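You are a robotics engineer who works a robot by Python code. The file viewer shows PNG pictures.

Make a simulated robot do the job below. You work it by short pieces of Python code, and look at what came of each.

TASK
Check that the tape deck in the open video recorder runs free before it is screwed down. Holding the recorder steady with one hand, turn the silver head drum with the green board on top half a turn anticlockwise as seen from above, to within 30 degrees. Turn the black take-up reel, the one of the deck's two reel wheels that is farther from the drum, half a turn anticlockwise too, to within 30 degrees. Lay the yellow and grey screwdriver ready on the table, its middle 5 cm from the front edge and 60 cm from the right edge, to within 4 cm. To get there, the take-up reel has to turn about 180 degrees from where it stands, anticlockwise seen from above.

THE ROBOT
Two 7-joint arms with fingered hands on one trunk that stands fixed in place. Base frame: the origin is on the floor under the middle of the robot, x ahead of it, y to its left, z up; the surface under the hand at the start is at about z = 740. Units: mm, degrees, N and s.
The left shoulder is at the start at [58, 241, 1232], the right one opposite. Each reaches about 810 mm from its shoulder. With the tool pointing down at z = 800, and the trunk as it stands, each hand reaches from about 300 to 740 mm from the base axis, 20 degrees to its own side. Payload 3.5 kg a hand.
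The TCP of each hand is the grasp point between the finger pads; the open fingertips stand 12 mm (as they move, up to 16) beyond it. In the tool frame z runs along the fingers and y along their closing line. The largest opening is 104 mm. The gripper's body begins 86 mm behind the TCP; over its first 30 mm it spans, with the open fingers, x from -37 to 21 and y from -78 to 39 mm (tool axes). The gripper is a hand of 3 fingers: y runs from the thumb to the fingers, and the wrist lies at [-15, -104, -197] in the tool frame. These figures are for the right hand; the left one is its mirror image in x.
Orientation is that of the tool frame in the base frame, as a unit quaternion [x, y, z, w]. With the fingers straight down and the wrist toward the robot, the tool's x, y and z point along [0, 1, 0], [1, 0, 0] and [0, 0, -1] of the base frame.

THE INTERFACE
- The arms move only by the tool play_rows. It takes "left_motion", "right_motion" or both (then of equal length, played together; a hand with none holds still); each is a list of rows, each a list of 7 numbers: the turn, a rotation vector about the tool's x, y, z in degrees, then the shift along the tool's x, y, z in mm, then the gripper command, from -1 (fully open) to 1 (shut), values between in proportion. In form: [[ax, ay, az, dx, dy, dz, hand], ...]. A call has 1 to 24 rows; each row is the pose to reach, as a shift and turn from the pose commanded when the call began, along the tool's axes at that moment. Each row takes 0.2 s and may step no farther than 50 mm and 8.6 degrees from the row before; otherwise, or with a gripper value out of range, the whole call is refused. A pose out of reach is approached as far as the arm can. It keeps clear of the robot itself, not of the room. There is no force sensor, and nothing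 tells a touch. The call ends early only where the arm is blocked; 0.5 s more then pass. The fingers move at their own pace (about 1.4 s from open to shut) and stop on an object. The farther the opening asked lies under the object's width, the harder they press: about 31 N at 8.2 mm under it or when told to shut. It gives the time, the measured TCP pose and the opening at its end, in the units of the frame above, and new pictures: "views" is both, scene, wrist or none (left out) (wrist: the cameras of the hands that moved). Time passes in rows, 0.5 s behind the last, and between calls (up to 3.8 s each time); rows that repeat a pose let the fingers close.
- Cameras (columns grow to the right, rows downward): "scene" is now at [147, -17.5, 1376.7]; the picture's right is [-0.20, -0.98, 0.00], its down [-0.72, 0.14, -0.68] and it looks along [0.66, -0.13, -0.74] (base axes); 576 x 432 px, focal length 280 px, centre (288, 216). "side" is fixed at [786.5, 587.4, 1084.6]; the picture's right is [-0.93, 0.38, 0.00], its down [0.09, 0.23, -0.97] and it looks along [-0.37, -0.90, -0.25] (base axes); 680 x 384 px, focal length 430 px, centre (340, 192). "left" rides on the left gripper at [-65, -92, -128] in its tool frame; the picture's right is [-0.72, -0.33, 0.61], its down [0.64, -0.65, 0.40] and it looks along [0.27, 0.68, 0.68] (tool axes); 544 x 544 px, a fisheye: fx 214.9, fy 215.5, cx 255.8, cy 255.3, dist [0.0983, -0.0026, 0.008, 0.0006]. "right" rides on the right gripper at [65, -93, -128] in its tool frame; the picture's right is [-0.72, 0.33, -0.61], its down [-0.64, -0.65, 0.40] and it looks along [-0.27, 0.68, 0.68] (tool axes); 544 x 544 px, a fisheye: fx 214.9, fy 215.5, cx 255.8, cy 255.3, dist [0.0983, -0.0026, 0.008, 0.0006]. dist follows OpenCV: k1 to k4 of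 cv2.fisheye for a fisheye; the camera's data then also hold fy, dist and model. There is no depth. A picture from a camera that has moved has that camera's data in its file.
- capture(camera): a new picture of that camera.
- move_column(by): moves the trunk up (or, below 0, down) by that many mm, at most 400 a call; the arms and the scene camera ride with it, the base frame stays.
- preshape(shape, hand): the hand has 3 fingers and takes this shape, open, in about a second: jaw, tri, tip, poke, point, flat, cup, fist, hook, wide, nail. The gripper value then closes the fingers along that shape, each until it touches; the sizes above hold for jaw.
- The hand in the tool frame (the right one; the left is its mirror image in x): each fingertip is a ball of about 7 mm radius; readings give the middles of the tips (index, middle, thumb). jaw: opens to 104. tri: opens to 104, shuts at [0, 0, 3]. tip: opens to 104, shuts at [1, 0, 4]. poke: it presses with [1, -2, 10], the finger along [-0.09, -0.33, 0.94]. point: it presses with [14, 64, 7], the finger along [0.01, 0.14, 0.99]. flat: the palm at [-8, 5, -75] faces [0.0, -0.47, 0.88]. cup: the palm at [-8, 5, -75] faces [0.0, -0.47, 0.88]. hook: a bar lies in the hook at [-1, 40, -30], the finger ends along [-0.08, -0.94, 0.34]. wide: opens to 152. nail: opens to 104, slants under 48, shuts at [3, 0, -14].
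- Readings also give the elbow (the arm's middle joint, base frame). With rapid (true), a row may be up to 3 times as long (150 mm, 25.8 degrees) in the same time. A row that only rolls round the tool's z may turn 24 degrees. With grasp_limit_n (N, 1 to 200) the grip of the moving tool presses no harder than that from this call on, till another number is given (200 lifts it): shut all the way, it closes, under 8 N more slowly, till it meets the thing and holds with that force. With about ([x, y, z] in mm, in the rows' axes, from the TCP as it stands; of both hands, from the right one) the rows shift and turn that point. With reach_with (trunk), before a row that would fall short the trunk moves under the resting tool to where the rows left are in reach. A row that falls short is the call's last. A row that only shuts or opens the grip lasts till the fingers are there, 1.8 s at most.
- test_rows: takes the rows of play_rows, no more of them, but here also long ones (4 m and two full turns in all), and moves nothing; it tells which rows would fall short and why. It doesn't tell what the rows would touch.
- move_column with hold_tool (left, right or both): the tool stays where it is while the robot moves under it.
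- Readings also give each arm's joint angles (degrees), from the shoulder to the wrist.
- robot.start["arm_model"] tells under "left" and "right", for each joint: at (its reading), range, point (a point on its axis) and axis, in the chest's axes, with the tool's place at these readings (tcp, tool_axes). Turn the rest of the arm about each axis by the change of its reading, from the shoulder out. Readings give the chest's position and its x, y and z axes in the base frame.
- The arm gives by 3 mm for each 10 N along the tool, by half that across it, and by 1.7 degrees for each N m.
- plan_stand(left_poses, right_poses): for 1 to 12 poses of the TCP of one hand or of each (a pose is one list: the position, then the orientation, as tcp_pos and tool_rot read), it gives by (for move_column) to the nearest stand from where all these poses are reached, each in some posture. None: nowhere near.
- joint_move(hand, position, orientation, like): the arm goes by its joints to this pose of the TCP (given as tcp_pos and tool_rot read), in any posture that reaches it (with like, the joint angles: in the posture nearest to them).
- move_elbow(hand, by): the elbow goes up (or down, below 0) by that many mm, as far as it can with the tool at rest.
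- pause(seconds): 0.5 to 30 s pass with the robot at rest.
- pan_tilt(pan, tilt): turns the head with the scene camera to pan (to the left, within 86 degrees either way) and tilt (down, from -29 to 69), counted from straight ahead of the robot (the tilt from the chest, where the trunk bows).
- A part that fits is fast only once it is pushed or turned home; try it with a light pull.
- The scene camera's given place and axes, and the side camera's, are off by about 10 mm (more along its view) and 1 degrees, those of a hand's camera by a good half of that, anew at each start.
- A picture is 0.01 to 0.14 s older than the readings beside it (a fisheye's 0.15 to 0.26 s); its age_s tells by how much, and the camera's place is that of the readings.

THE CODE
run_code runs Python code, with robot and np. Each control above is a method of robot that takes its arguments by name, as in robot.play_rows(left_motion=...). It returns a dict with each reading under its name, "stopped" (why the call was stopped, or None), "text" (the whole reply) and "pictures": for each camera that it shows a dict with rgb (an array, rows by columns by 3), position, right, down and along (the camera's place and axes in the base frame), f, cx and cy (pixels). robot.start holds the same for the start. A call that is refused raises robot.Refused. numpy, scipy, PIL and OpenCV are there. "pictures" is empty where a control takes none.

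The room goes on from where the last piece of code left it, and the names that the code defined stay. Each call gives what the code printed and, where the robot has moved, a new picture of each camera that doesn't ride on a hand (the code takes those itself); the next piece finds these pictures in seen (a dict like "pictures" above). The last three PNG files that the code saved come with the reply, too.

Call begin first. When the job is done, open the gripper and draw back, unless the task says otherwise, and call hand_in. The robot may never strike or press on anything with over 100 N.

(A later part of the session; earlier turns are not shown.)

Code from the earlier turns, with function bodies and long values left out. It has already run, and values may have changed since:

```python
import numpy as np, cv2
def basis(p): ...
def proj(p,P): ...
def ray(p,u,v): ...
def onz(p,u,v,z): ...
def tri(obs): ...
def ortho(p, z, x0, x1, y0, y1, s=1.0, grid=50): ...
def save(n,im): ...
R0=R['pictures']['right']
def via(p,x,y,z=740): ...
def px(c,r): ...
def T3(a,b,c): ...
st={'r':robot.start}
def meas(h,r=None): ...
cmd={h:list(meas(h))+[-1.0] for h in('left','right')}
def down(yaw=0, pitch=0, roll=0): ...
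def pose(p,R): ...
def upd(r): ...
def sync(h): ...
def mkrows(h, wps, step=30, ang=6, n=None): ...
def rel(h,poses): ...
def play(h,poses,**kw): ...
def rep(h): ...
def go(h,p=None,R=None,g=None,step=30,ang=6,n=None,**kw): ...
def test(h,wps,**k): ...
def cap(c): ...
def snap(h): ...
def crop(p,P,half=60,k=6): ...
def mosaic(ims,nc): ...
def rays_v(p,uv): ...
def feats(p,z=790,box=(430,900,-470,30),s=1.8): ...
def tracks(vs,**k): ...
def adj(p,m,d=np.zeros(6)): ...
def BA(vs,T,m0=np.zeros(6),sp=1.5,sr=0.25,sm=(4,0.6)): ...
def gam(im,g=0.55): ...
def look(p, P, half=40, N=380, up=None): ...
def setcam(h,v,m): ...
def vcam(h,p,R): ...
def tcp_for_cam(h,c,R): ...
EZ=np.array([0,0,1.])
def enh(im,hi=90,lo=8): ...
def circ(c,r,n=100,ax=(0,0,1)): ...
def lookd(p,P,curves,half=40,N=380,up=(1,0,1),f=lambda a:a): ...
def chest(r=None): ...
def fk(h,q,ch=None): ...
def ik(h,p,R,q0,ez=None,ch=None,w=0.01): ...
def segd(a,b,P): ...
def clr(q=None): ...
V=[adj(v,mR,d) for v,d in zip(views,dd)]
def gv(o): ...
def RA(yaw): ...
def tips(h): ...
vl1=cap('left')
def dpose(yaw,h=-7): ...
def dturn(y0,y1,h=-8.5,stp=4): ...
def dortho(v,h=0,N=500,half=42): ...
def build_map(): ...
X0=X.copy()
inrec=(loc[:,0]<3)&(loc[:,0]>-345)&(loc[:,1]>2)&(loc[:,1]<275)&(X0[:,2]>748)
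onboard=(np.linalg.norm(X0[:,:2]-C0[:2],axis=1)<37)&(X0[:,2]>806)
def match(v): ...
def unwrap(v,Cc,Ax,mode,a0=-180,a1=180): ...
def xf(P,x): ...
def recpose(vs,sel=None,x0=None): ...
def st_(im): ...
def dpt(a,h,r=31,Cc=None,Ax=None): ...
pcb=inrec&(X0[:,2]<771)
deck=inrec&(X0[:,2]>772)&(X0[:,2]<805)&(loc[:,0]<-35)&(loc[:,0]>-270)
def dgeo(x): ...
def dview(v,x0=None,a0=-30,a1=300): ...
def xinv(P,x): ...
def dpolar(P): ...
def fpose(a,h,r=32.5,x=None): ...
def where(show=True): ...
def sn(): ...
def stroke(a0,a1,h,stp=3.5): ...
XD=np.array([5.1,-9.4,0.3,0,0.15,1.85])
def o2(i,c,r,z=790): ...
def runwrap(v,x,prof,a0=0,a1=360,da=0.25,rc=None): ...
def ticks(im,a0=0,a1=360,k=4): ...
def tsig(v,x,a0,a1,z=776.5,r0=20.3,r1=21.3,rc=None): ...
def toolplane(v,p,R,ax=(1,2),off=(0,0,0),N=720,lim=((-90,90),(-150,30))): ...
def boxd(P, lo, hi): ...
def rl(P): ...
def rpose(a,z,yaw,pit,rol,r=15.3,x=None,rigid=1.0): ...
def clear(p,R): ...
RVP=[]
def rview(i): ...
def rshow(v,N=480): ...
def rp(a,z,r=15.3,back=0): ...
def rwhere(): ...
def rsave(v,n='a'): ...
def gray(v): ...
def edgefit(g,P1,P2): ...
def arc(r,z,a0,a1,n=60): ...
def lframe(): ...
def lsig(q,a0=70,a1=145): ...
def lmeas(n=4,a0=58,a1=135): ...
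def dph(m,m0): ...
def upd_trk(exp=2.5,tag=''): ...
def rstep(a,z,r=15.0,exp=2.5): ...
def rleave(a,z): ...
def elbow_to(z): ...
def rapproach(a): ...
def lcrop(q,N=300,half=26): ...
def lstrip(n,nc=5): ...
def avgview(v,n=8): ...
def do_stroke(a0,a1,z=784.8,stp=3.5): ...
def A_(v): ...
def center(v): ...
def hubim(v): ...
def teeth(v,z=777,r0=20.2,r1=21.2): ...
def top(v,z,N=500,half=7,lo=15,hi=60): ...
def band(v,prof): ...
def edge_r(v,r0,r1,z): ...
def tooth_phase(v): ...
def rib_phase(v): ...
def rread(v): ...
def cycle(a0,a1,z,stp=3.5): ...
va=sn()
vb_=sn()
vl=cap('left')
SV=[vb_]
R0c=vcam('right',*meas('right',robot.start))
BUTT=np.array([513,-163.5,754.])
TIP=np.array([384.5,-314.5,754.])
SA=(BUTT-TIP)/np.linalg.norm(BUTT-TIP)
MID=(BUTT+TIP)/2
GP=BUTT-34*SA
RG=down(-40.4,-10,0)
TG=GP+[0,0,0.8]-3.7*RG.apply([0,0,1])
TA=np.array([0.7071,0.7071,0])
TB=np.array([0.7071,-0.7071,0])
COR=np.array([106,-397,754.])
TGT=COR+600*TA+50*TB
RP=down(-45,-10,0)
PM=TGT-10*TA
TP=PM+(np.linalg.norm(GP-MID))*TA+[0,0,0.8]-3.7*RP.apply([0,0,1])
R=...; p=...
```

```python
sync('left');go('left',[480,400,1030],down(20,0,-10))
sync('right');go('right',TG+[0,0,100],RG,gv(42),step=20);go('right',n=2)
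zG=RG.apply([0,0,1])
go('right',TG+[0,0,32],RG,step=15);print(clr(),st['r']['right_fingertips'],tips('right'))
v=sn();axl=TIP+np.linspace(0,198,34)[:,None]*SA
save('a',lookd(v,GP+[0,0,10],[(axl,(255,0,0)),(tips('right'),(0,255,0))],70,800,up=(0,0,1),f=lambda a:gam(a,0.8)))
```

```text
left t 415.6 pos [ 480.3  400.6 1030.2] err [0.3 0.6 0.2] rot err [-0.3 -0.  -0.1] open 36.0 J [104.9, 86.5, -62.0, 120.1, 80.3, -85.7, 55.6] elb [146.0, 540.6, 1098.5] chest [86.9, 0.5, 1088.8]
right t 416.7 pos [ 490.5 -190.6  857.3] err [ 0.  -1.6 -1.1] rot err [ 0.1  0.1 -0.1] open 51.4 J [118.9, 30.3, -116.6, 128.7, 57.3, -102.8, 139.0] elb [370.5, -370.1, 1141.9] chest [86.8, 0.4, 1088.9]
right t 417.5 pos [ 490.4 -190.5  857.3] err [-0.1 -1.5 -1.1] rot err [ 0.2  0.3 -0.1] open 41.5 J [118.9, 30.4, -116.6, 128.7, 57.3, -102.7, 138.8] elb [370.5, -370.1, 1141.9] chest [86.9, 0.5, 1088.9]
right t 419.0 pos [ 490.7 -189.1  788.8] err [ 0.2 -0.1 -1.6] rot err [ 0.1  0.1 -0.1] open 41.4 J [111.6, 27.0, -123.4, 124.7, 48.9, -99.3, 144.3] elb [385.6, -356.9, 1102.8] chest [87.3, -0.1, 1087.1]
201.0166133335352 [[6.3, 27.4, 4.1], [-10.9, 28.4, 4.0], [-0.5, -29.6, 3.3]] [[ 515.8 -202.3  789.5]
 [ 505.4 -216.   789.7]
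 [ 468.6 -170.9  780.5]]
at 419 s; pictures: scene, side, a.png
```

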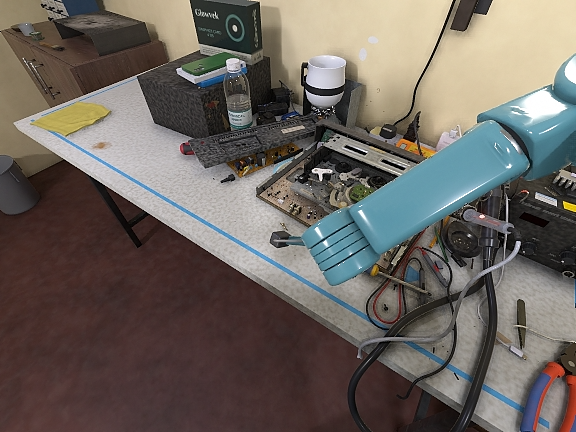

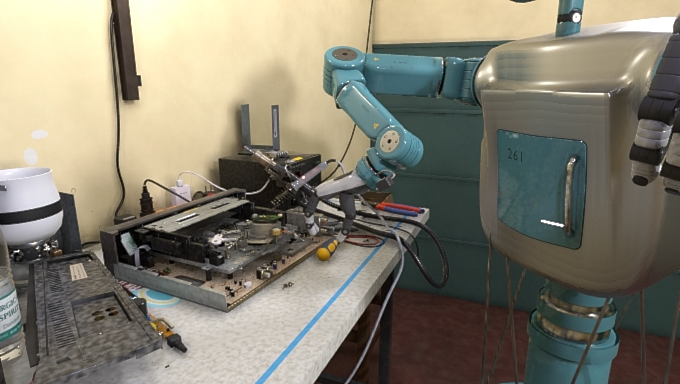

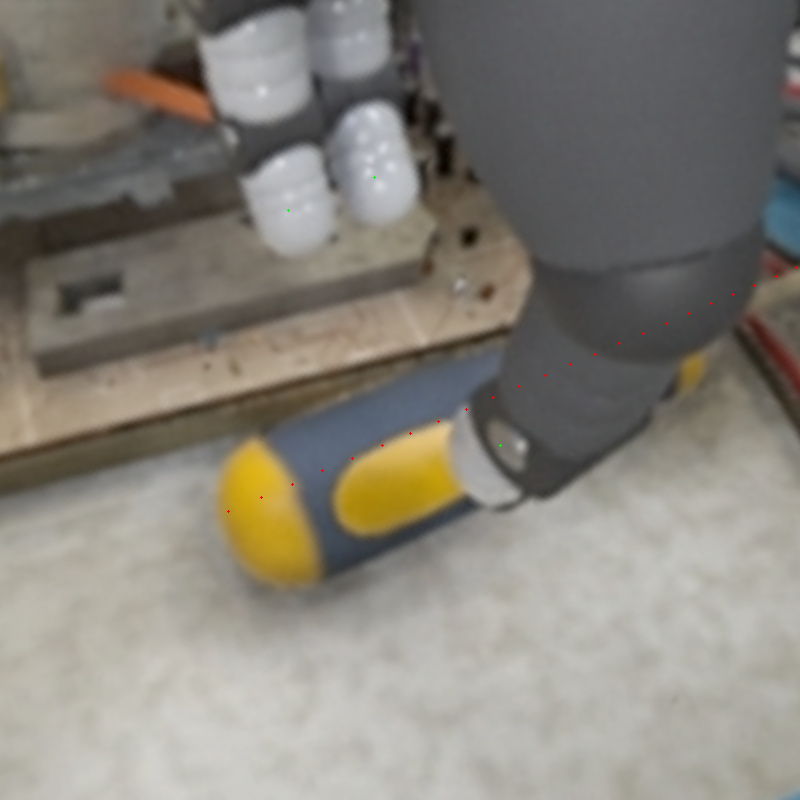

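```python
def ycent(v,P,half=16):
    im=look(v,P,half,200,up=(0,0,1) if abs((P-v['position'])[2])/np.linalg.norm(P-v['position'])<0.95 else (1,0,0));return im
x_=recpose([v],pcb,np.array([3.2,-4.7,0,0,0,0.8]))
for s_ in SV: recpose([s_],pcb,np.array([3.2,-4.7,0,0,0,0.8]))
def cyl(v,c,r):
    d=c-v['position'];n=np.cross(SA,d);n/=np.linalg.norm(n);return [c+r*n,c-r*n]
ims=[]
for q in SV+[v]:
    pts=np.array([p for s in np.arange(8,60,4) for p in cyl(q,BUTT-s*SA,14)])
    ims.append(lookd(q,BUTT-30*SA,[(pts,(255,0,0))],40,480,up=(1,0,0.3),f=lambda a:gam(a,0.7)))
save('a',mosaic(ims,3))
```

```text
inl 2 / 12 med 49.82 x [32.0, -36.6, -40.21, 12.82, -1.55, 13.3]
inl 30 / 49 med 0.6 x [2.59, -4.87, -0.74, 0.2, -0.02, 0.79]
inl 22 / 30 med 0.44 x [2.8, -4.35, 1.32, -0.41, 0.01, 0.89]
inl 33 / 51 med 0.51 x [2.74, -3.25, -0.05, 0.02, 0.14, 0.73]
inl 13 / 15 med 0.35 x [-1.86, -5.21, 10.21, 0.6, 2.61, 1.12]
at 419 s; pictures: a.png
```

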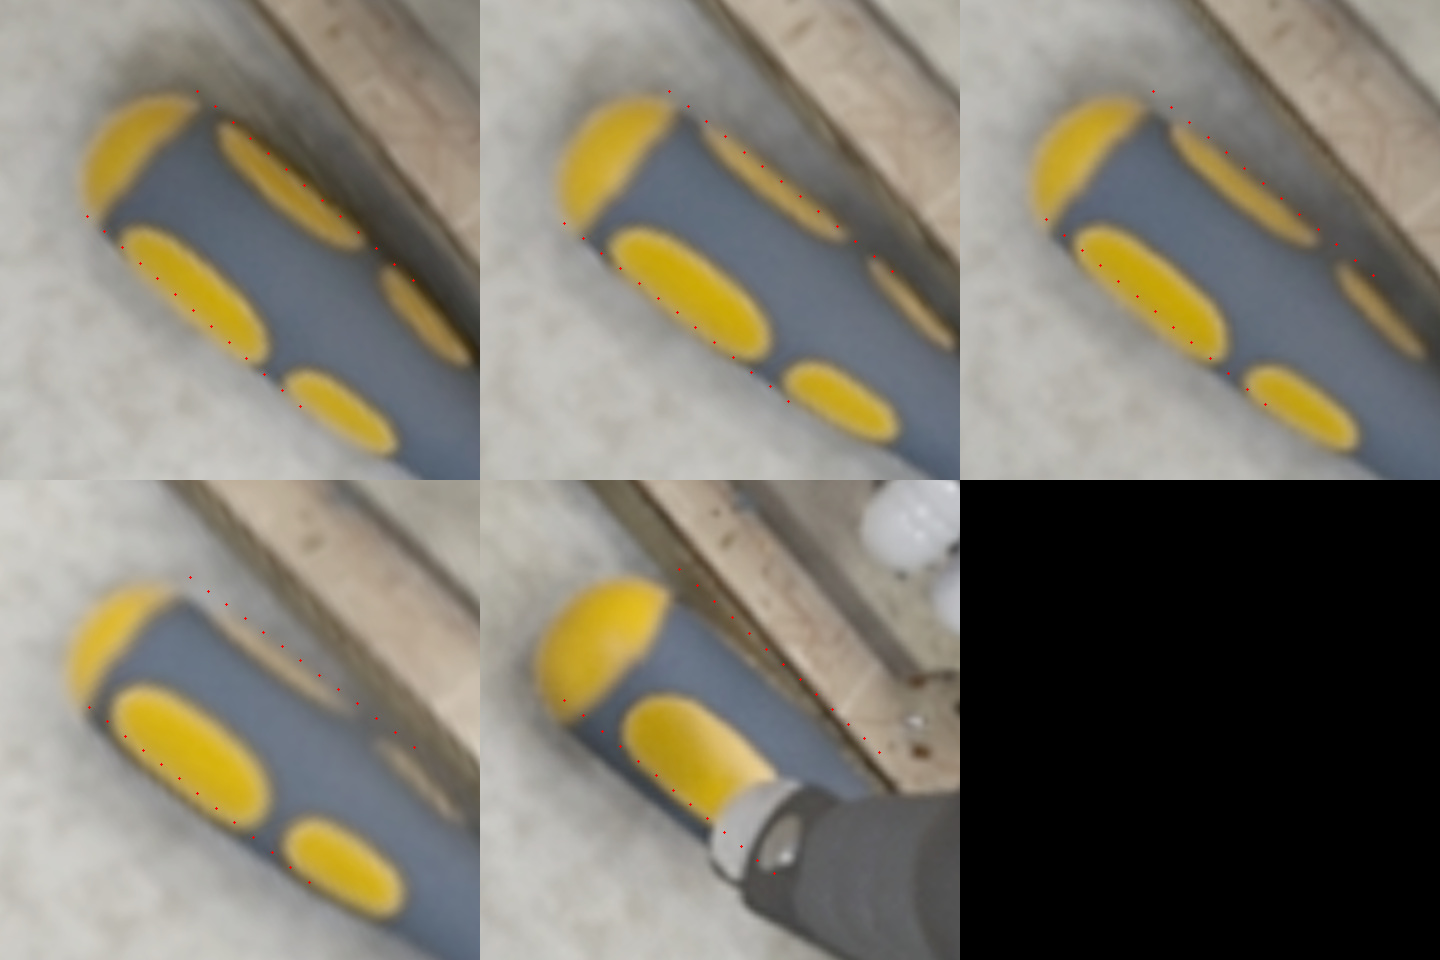

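```python
TG2=TG+[0,0,-1.0]-0.5*np.array([0.761,-0.648,0])
go('right',TG2+[0,0,10],RG,step=8)
go('right',TG2,RG,step=3);print(st['r']['right_fingertips'],tips('right'))
v1=sn()
go('right',g=gv(30),n=3,grasp_limit_n=15)
go('right',g=gv(14),n=4);go('right',n=3);print(st['r']['right_fingertips'])
v=sn()
save('a',mosaic([lookd(q,GP+[0,0,5],[(axl,(255,0,0))],55,700,up=(0,0,1),f=lambda a:gam(a,0.8)) for q in(v1,v)],2))
save('b',cv2.resize(gam(cap('side')['rgb'][170:290,260:420],0.7),None,fx=6,fy=6,interpolation=cv2.INTER_CUBIC))
```

```text
right t 420.0 pos [ 489.8 -189.2  766. ] err [-0.3 -0.5 -1.4] rot err [ 0.2  0.3 -0.1] open 41.4 J [108.2, 26.0, -124.8, 122.6, 45.9, -98.6, 145.5] elb [386.8, -350.8, 1086.0] chest [87.4, 0.0, 1087.1]
right t 420.9 pos [ 491.1 -189.8  757.4] err [ 1.  -1.1 -0. ] rot err [-0.1  0.   0. ] open 41.8 J [107.1, 25.8, -125.3, 121.7, 44.7, -98.4, 145.7] elb [389.0, -352.2, 1080.8] chest [86.8, 0.1, 1087.2]
[[6.3, 27.4, 4.1], [-10.9, 28.4, 4.0], [-0.5, -29.6, 3.3]] [[ 516.3 -202.9  758.1]
 [ 505.9 -216.7  758.4]
 [ 469.  -171.7  749. ]]
right t 422.3 pos [ 491.1 -189.6  757.2] err [ 1.  -0.9 -0.2] rot err [-0.   0.1  0. ] open 29.3 J [107.0, 25.8, -125.3, 121.6, 44.6, -98.3, 145.8] elb [389.0, -352.2, 1080.8] chest [87.2, 0.1, 1087.1]
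right t 423.2 pos [ 491.2 -189.7  757.4] err [ 1.1 -1.  -0. ] rot err [ 0. -0.  0.] open 26.6 J [107.1, 25.8, -125.3, 121.6, 44.6, -98.3, 145.7] elb [389.0, -352.2, 1080.8] chest [87.2, 0.0, 1087.1]
right t 423.9 pos [ 491.2 -189.8  757.4] err [ 1.1 -1.1 -0. ] rot err [ 0. -0.  0.] open 26.5 J [107.1, 25.8, -125.4, 121.6, 44.6, -98.3, 145.8] elb [389.0, -352.2, 1080.8] chest [87.2, 0.0, 1087.1]
[[5.4, 20.3, 4.4], [-11.4, 20.7, 4.1], [1.1, -16.9, 2.4]]
at 424 s; pictures: scene, side, a.png, b.png
```

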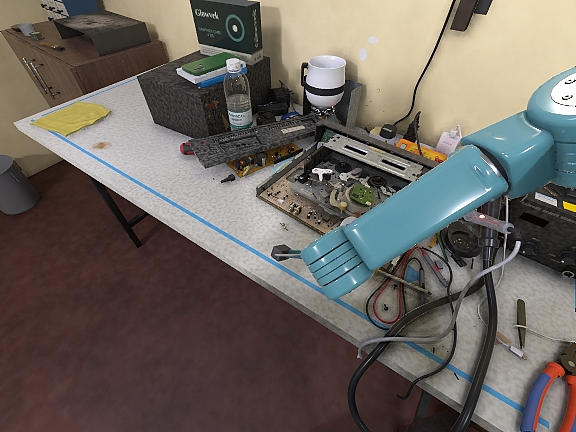

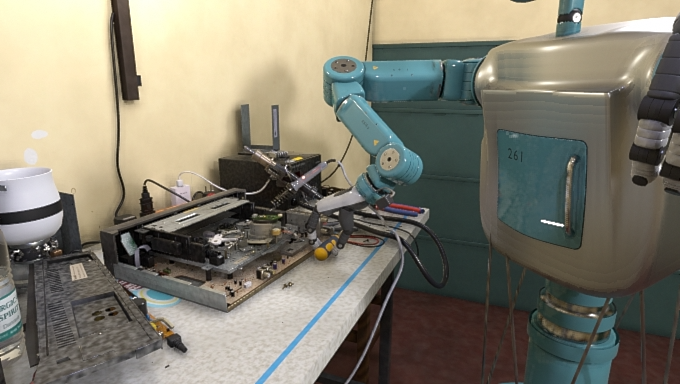

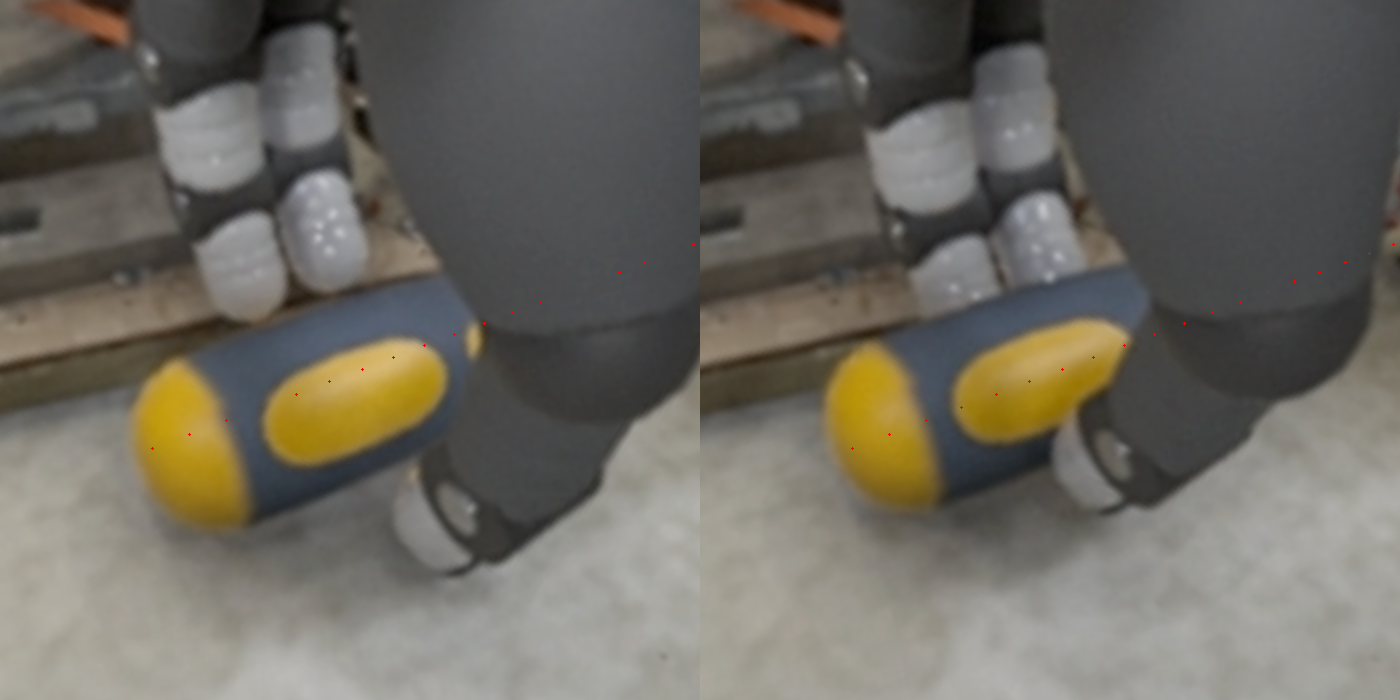

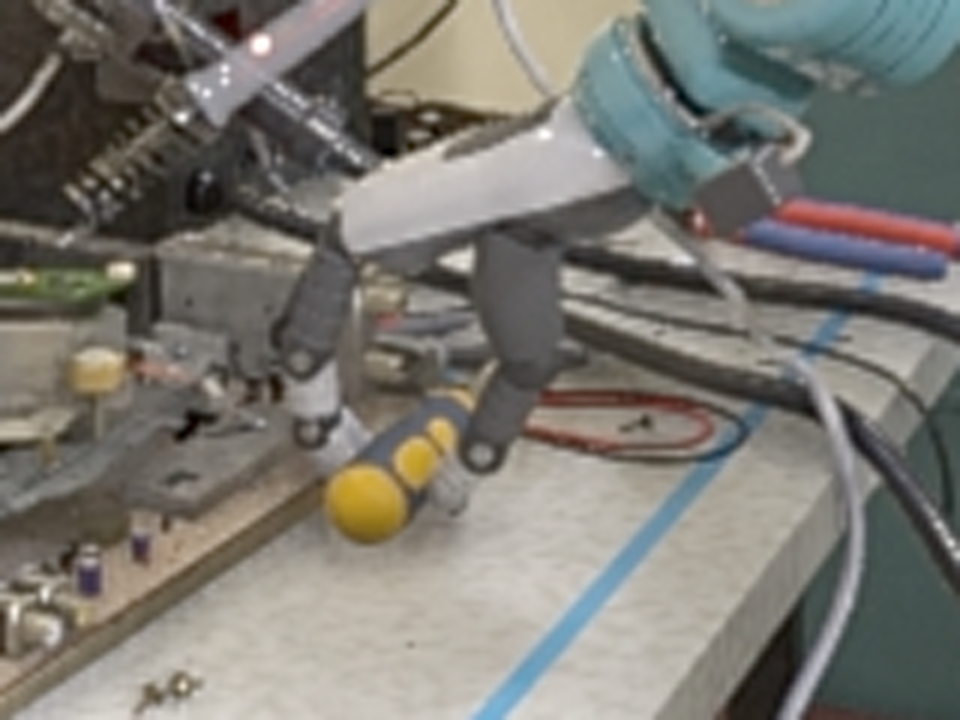

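```python
go('right',TG2+[0,0,8],RG,step=2)
go('right',TG2+[0,0,35],RG,step=6);print(st['r']['right_fingertips'])
v=sn()
save('a',gam(look(v,MID+[0,0,35],130,900,up=(0,0,1)),0.8))
save('b',cv2.resize(gam(cap('side')['rgb'][170:290,260:420],0.7),None,fx=6,fy=6,interpolation=cv2.INTER_CUBIC))
```

```text
right t 425.0 pos [ 489.  -190.8  763.5] err [-1.1 -2.1 -1.9] rot err [ 0.   0.3 -0.1] open 25.3 J [108.5, 25.8, -125.6, 122.5, 45.9, -98.0, 145.9] elb [386.1, -349.8, 1086.1] chest [87.3, 0.0, 1087.4]
right t 426.4 pos [ 491.6 -191.4  790.8] err [ 1.5 -2.7 -1.6] rot err [0.1 0.1 0. ] open 25.3 J [111.5, 27.5, -123.0, 124.9, 48.8, -99.5, 143.8] elb [389.0, -358.3, 1100.4] chest [87.4, 0.0, 1087.4]
[[5.4, 20.3, 4.4], [-10.9, 20.1, 4.8], [1.3, -17.9, 2.0]]
at 426 s; pictures: scene, side, a.png, b.png
```

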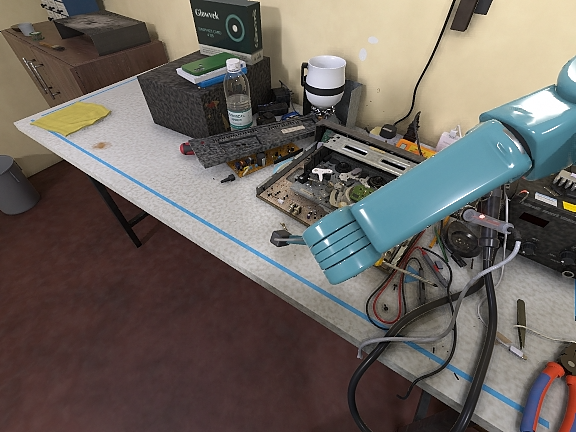

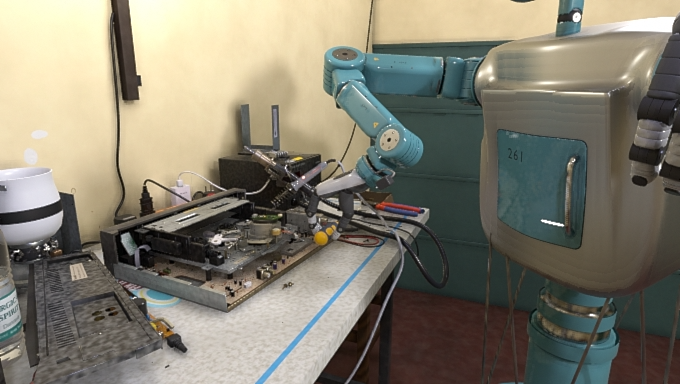

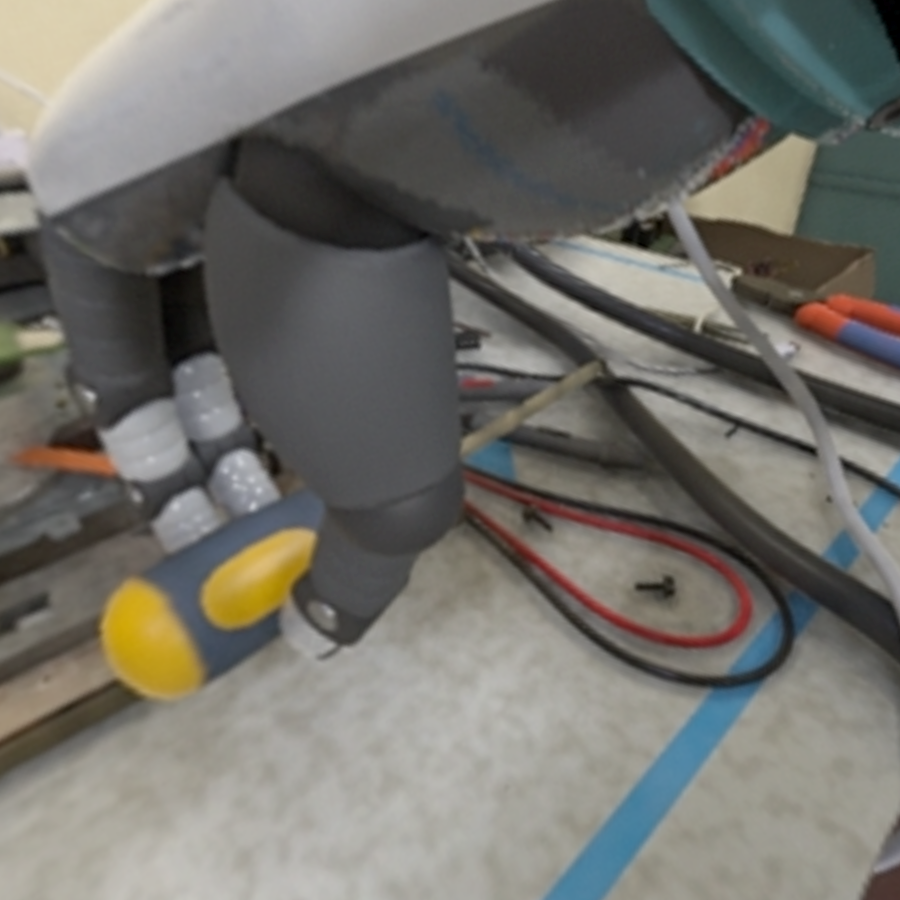

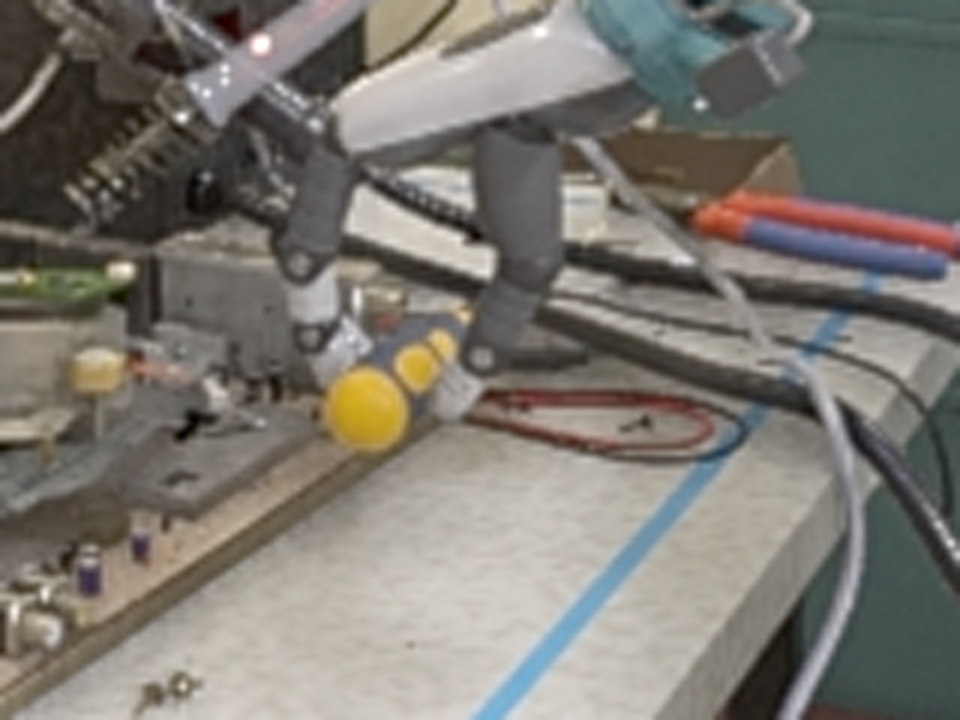

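```python
go('right',TG2+[0,0,50]+30*TA-15*TB,RG,step=10)
go('right',TP+[0,0,50],RP,step=15);print(clr())
go('right',TP+[0,0,18],RP,step=8);upd(robot.pause(seconds=0.5))
v=sn();sc=cap('scene');sd=cap('side');p,R=meas('right')
# carried model of axis
p0=TG2;ax0=TIP+[0,0,-1.5]+np.linspace(0,198,34)[:,None]*SA
axn=p+R.apply(RG.inv().apply(ax0-p0));print(axn[0],axn[-1])
save('a',lookd(v,axn[17],[(axn,(255,0,0))],130,900,up=(0,0,1),f=lambda a:gam(a,0.8)))
save('b',lookd(sd,axn[17],[(axn,(255,0,0))],130,900,up=(0,0,1),f=lambda a:gam(a,0.8)))
```

```text
right t 427.6 pos [ 501.3 -158.4  805.3] err [ 0.6 -1.6 -2.1] rot err [ 0.1  0.4 -0. ] open 25.3 J [112.5, 22.1, -119.5, 120.6, 53.8, -100.6, 142.9] elb [396.0, -330.6, 1111.5] chest [87.6, -0.1, 1086.7]
right t 431.1 pos [605.2  28.7 806.4] err [ 1.1 -2.6 -2. ] rot err [-0.3  0.3 -0.2] open 25.9 J [93.9, -14.9, -97.6, 55.8, 43.1, -102.4, 115.5] elb [384.8, -136.6, 1032.1] chest [85.8, 0.3, 1088.9]
294.4908515744532
right t 432.2 pos [604.8  30.5 773.2] err [ 0.7 -0.8 -3.2] rot err [-0.1  0.1 -0.1] open 25.6 J [89.0, -16.0, -96.9, 52.2, 38.0, -100.3, 115.3] elb [379.2, -128.2, 1005.6] chest [86.4, 0.9, 1088.4]
[489.3 -86.4 769. ] [629.5  53.4 768.5]
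at 433 s; pictures: scene, side, a.png, b.png
```

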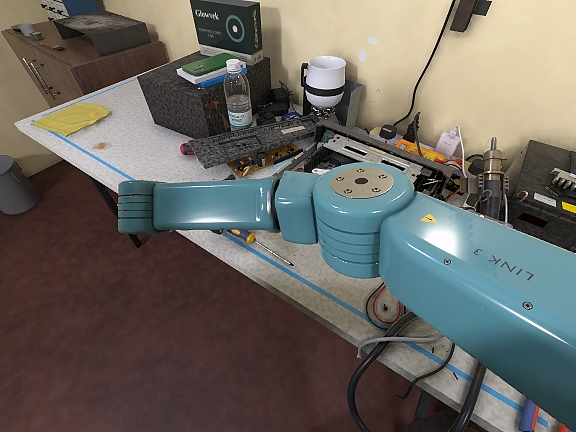

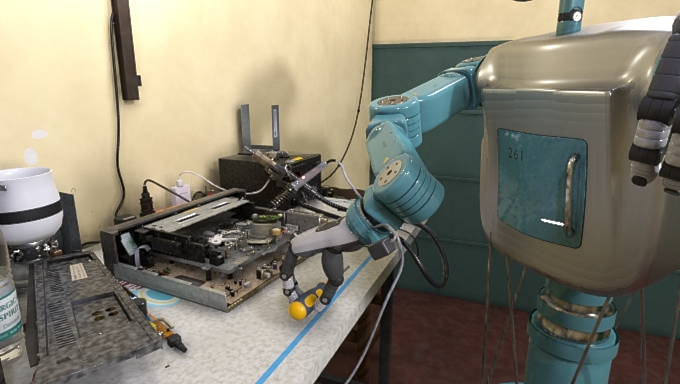

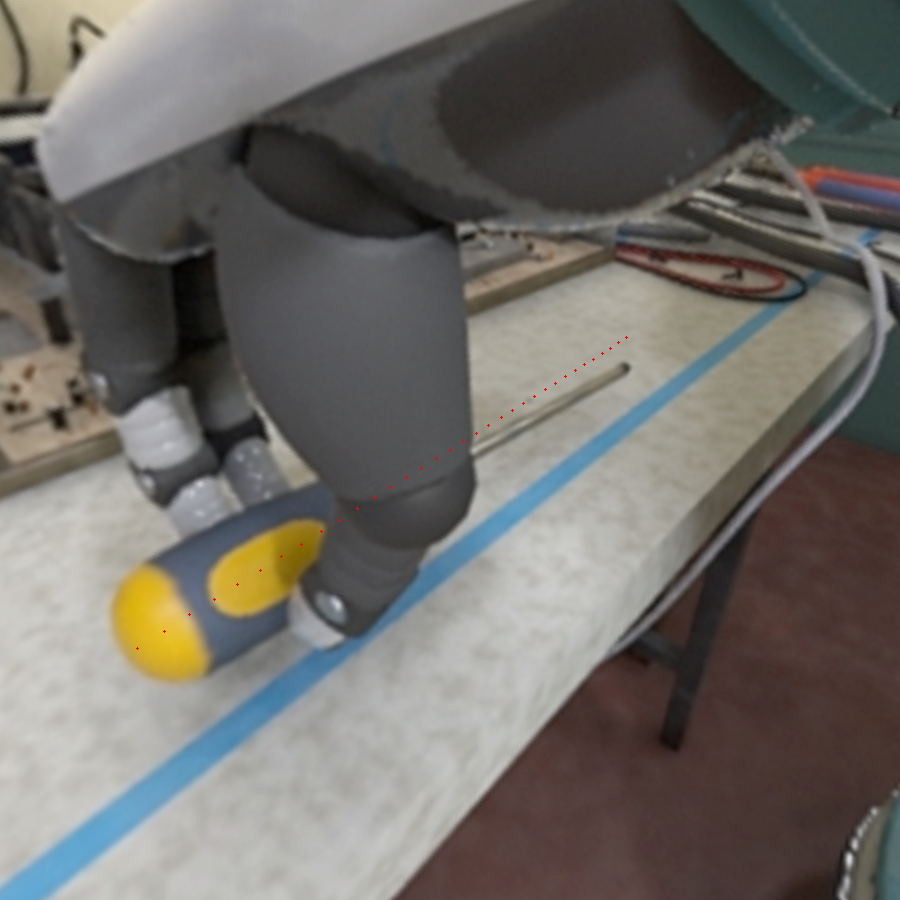

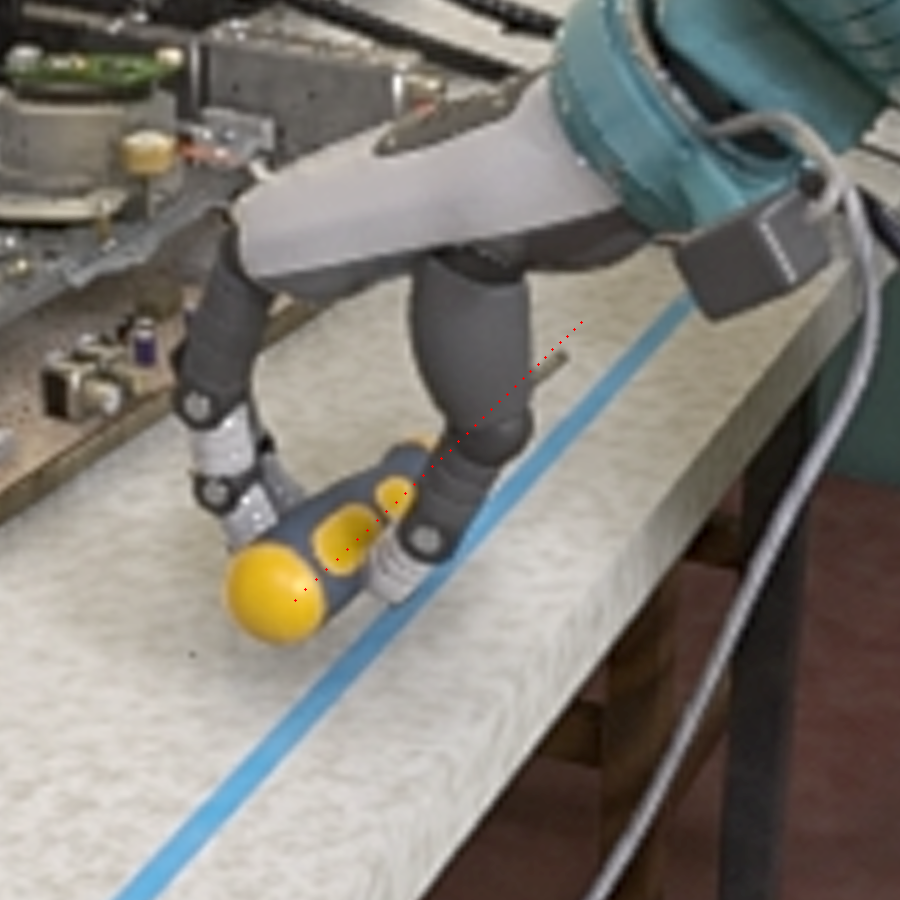

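```python
ims=[]
for dz in(9,4,1.5,-0.5):
    go('right',TP+[0,0,dz],RP,step=2.5);print(st['r']['right_fingertips'])
    v=sn();p,R=meas('right');axn=p+R.apply(RG.inv().apply(ax0-p0))
    ims.append(lookd(cap('side'),TGT+[0,0,5]+20*TA,[],70,500,up=(0,0,1),f=lambda a:gam(a,0.8)))
    ims.append(lookd(v,axn[20],[(axn,(255,0,0))],110,500,up=(0,0,1),f=lambda a:gam(a,0.8)))
save('a',mosaic(ims[:4],2));save('b',mosaic(ims[4:],2))
```

```text
right t 433.8 pos [604.3  30.1 764.2] err [ 0.2 -1.2 -3.2] rot err [-0.1  0.2 -0.1] open 25.9 J [87.9, -16.7, -97.4, 50.5, 37.4, -99.1, 115.2] elb [374.2, -125.9, 1002.9] chest [86.3, 0.9, 1088.5]
[[4.7, 20.3, 3.9], [-10.9, 20.0, 2.7], [0.1, -16.9, 2.0]]
right t 434.5 pos [605.5  28.6 760.7] err [ 1.4 -2.7 -1.7] rot err [-0.1  0.1 -0.1] open 25.9 J [87.5, -16.5, -97.6, 50.4, 37.1, -98.8, 115.4] elb [374.8, -126.7, 1000.6] chest [86.3, 0.9, 1088.5]
[[4.7, 20.3, 3.9], [-10.9, 20.0, 2.7], [0.1, -16.9, 2.0]]
right t 435.1 pos [604.4  31.8 758.2] err [ 0.3  0.5 -1.7] rot err [-0.2  0.1 -0.1] open 25.9 J [87.2, -17.0, -97.7, 49.5, 36.8, -98.3, 115.2] elb [373.2, -127.7, 997.7] chest [86.1, 0.9, 1088.5]
[[4.7, 20.3, 3.9], [-10.9, 20.0, 2.7], [0.1, -16.9, 2.0]]
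right t 435.5 pos [605.3  31.1 757.5] err [ 1.2 -0.2 -0.4] rot err [-0.2  0.1 -0.1] open 26.4 J [87.1, -16.9, -97.7, 49.7, 36.8, -98.3, 115.3] elb [375.0, -126.5, 998.4] chest [86.0, 1.0, 1088.5]
[[4.7, 20.3, 3.9], [-10.9, 20.0, 2.7], [0.1, -16.9, 2.0]]
at 435 s; pictures: scene, side, a.png, b.png
```

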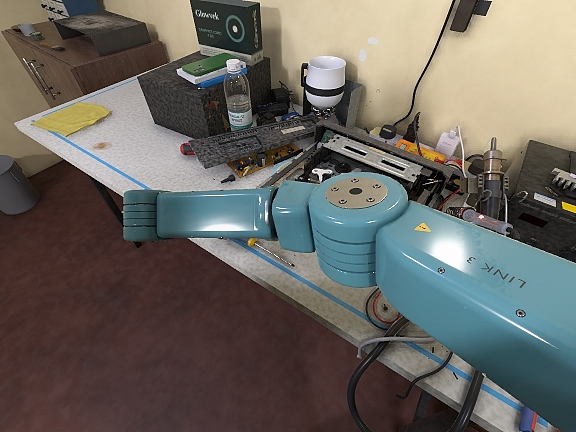

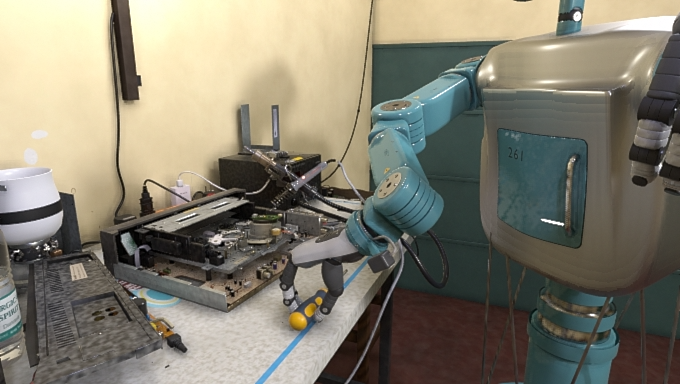

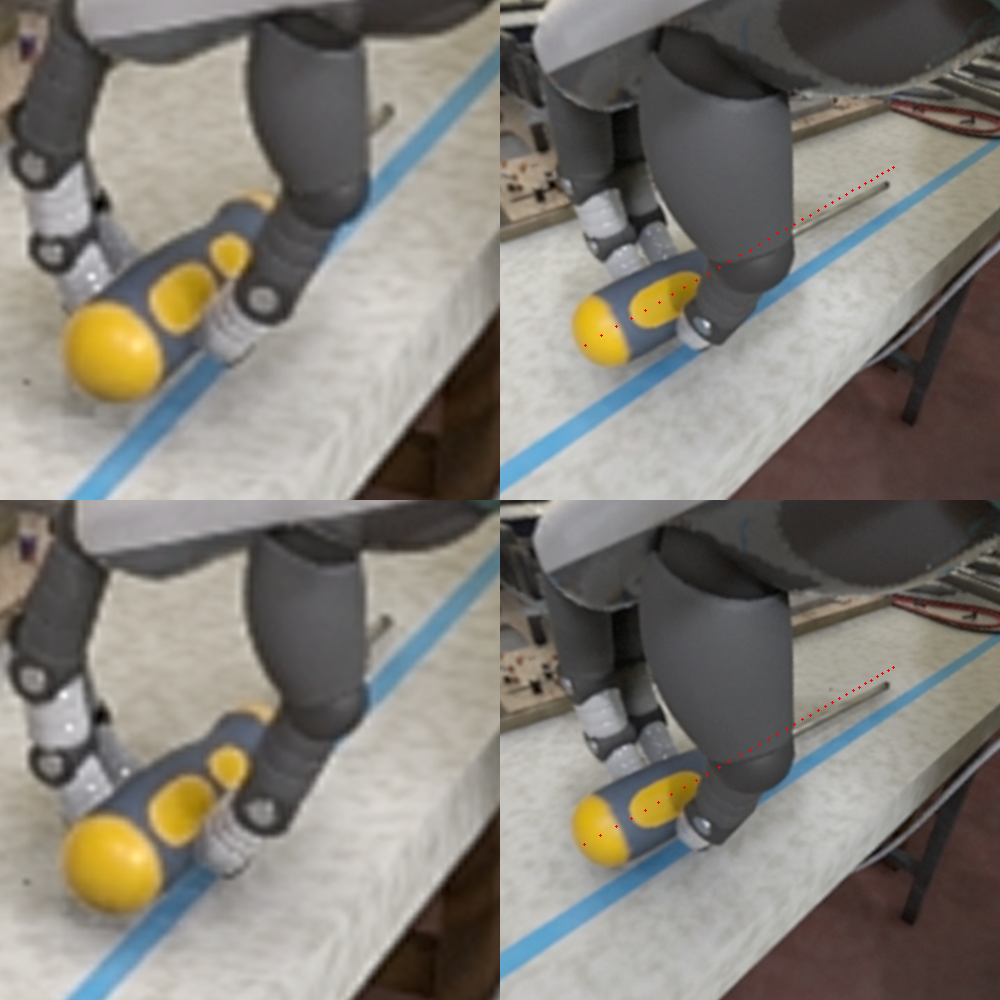

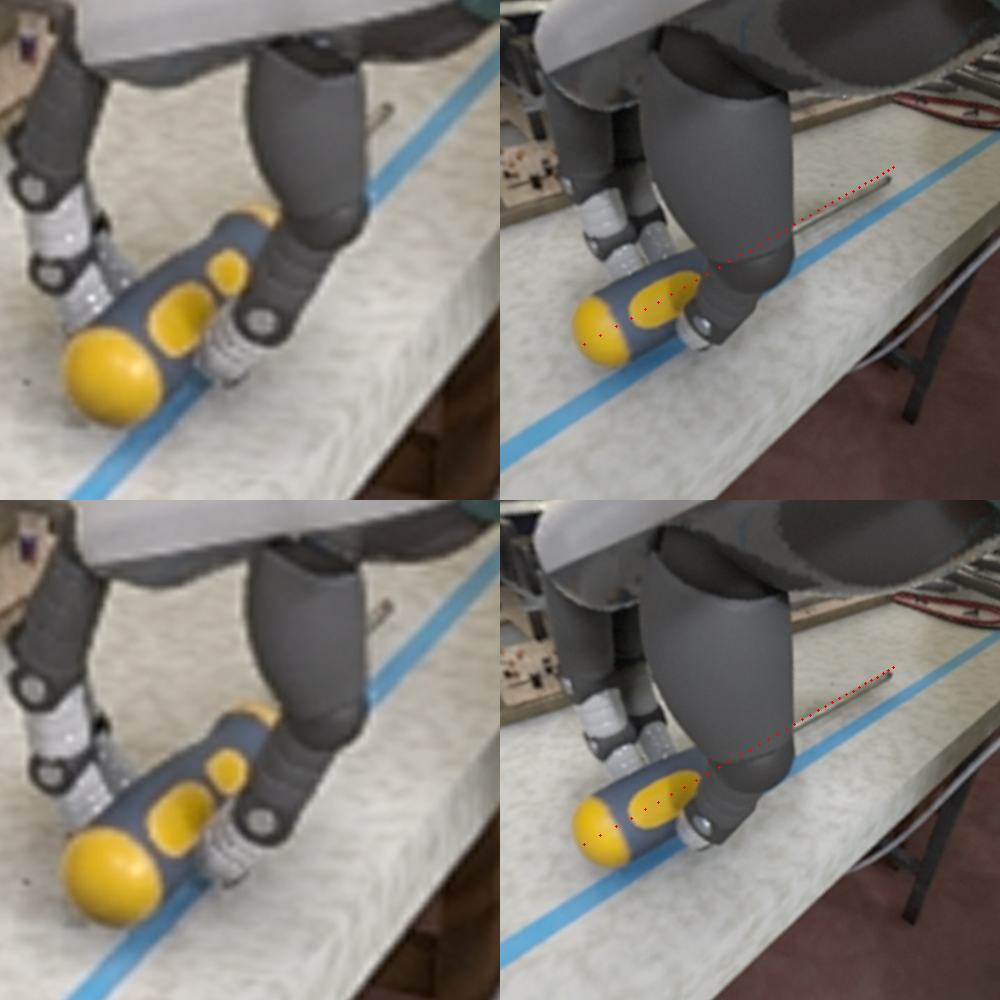

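```python
ims=[]
def ss(): ims.append(lookd(cap('side'),TGT+[0,0,5]+20*TA,[],70,450,up=(0,0,1),f=lambda a:gam(a,0.8)))
go('right',g=gv(24),n=4);ss()
go('right',g=gv(29),n=5);ss()
go('right',g=gv(35),n=6);ss()
upd(robot.pause(seconds=1.5));ss()
go('right',TP+[0,0,1.5],g=gv(44),n=6);ss()
upd(robot.pause(seconds=2));ss()
save('a',mosaic(ims,3))
```

```text
right t 436.8 pos [605.4  31.1 757.4] err [ 1.3 -0.2 -0.5] rot err [-0.2  0.1 -0.2] open 26.3 J [87.1, -17.0, -97.7, 49.4, 36.7, -98.3, 115.3] elb [371.7, -128.1, 999.0] chest [85.9, 0.9, 1088.5]
right t 438.1 pos [604.1  28.3 755.8] err [-0.  -3.  -2.1] rot err [-0.1  0.1 -0.2] open 30.0 J [86.9, -16.8, -97.8, 49.7, 36.7, -98.2, 115.4] elb [371.6, -125.7, 995.0] chest [86.2, 0.9, 1088.4]
right t 439.8 pos [604.   28.3 756.3] err [-0.1 -3.  -1.6] rot err [ 0.1  0.3 -0.1] open 32.2 J [86.9, -16.7, -97.7, 49.7, 36.7, -98.2, 115.4] elb [374.2, -126.8, 998.4] chest [86.0, 0.9, 1088.5]
right t 443.2 pos [604.3  28.9 757.7] err [ 0.2 -2.4 -2.2] rot err [-0.1  0.2 -0.2] open 44.6 J [87.1, -16.7, -97.5, 49.9, 36.8, -98.4, 115.3] elb [374.3, -125.5, 997.1] chest [86.2, 0.9, 1088.5]
at 445 s; pictures: scene, side, a.png
```

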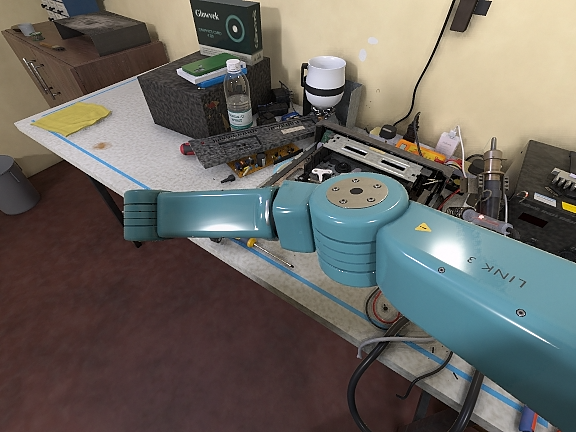

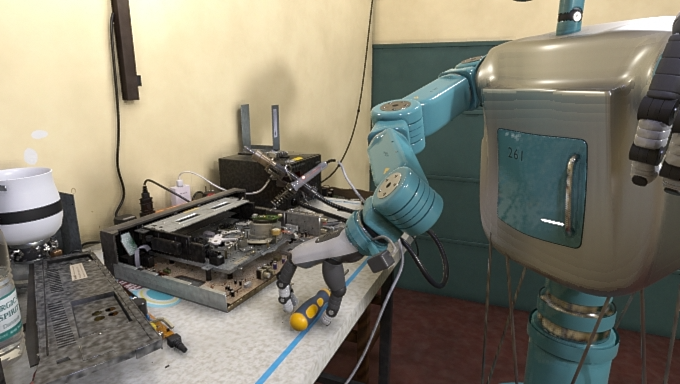

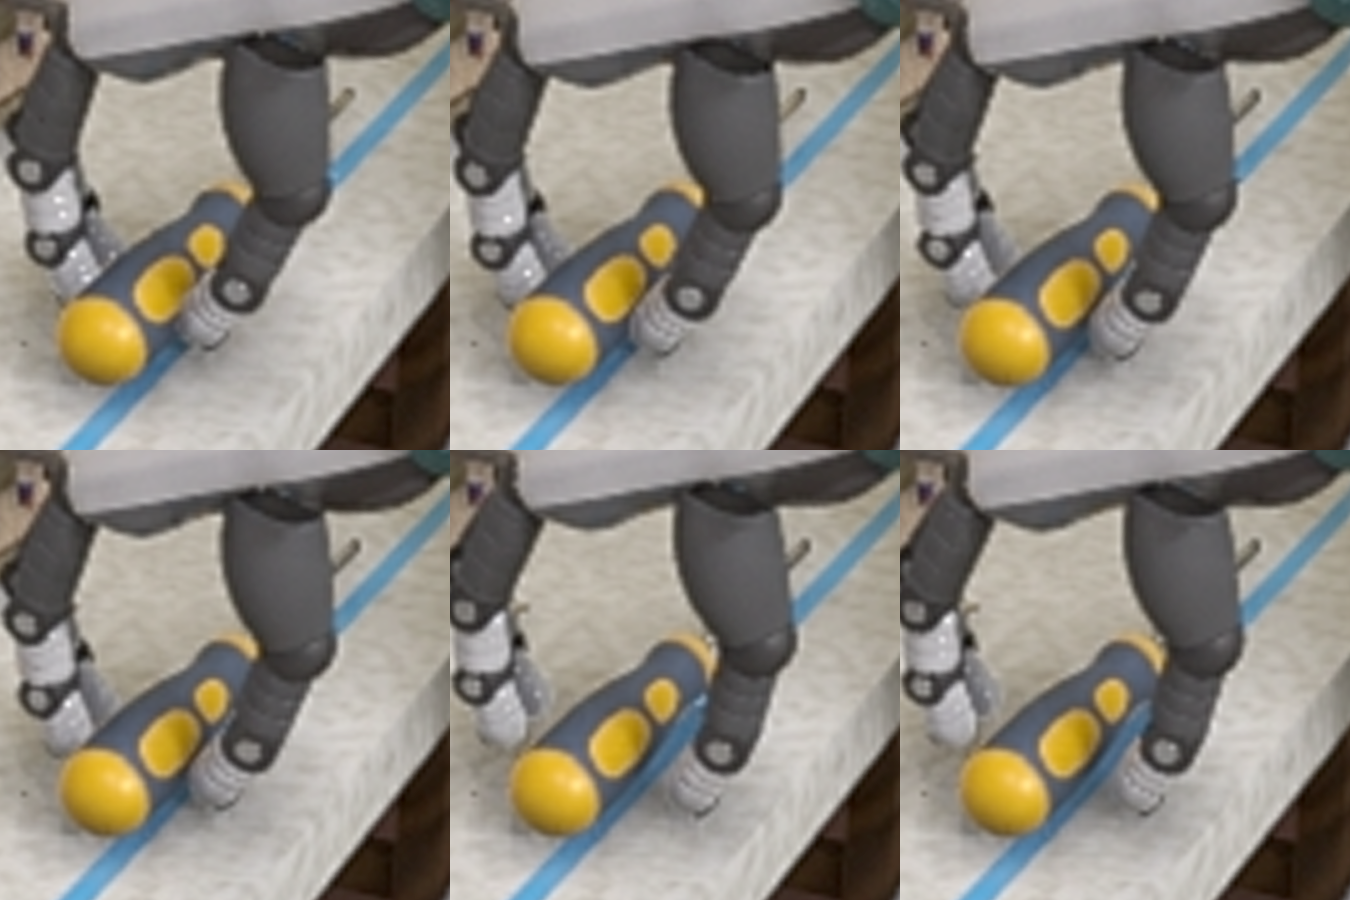

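```python
go('right',TP+[0,0,40],RP,step=8)
go('right',TP+[-20,-40,140],down(-30,-5,0),g=-1,step=20)
go('right',[600,-100,930],down(-10),step=20);upd(robot.pause(seconds=0.5));vf=sn()
def tab(v,z,a0,a1,b0,b1,s=4):
    A,B=np.meshgrid(np.arange(a1,a0,-1/s),np.arange(b1,b0,-1/s));P=COR*[1,1,0]+A[...,None]*TA+B[...,None]*TB+z*EZ
    uv=proj(v,P).astype(np.float32);im=np.ascontiguousarray(cv2.remap(v['rgb'],uv[...,0],uv[...,1],cv2.INTER_CUBIC))
    for a in range(a0,a1,50):
        c=int((a1-a)*s);cv2.line(im,(c,0),(c,im.shape[0]),(0,255,255),1);cv2.putText(im,str(a),(c+2,12),0,0.45,(255,0,0),1)
    for b in range(0,b1,50):
        c=int((b1-b)*s);cv2.line(im,(0,c),(im.shape[1],c),(0,255,255),1);cv2.putText(im,str(b),(2,c-2),0,0.45,(255,0,0),1)
    return im
save('a',np.vstack([tab(vf,753,450,750,-20,110),tab(vf,740,450,750,-20,110)]))
go('right',[725,-245,890],down(0),step=20);upd(robot.pause(seconds=0.5));v2=sn()
save('b',np.vstack([dview(V[3],np.zeros(6))[0],dview(v2)[0]]))
```

```text
right t 446.5 pos [605.3  28.6 796.9] err [ 1.2 -2.7 -1.5] rot err [-0.1  0.2 -0.2] open 44.0 J [90.8, -14.9, -94.4, 55.0, 37.8, -103.1, 114.1] elb [382.5, -135.9, 1014.6] chest [86.2, 0.8, 1088.5]
right t 448.2 pos [585.5  -8.9 896.5] err [ 1.4 -0.2 -1.9] rot err [ 0.   0.1 -0.2] open 93.9 J [104.1, 4.2, -90.4, 86.6, 50.7, -104.7, 107.4] elb [406.4, -232.5, 1086.7] chest [85.9, -0.3, 1089.7]
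right t 449.7 pos [ 601.8 -101.9  928. ] err [ 1.8 -1.9 -2. ] rot err [-0.1 -0.1  0. ] open 95.2 J [107.4, 27.5, -86.3, 100.1, 57.1, -89.6, 81.4] elb [385.9, -355.9, 1102.8] chest [86.9, -0.2, 1086.8]
right t 453.5 pos [ 726.6 -247.2  885.4] err [ 1.6 -2.2 -4.6] rot err [0.2 0.2 0. ] open 95.2 J [100.3, 33.9, -83.4, 66.1, 64.5, -62.2, 36.6] elb [371.7, -388.7, 1072.4] chest [86.4, 0.6, 1089.4]
inl 128 / 163 med 0.39 x [0.04, 0.01, 0.12, -0.02, 0.04, -0.03]
inl 102 / 144 med 0.54 x [5.91, -7.41, -0.47, -0.04, 0.33, 1.46]
at 454 s; pictures: scene, side, a.png, b.png
```

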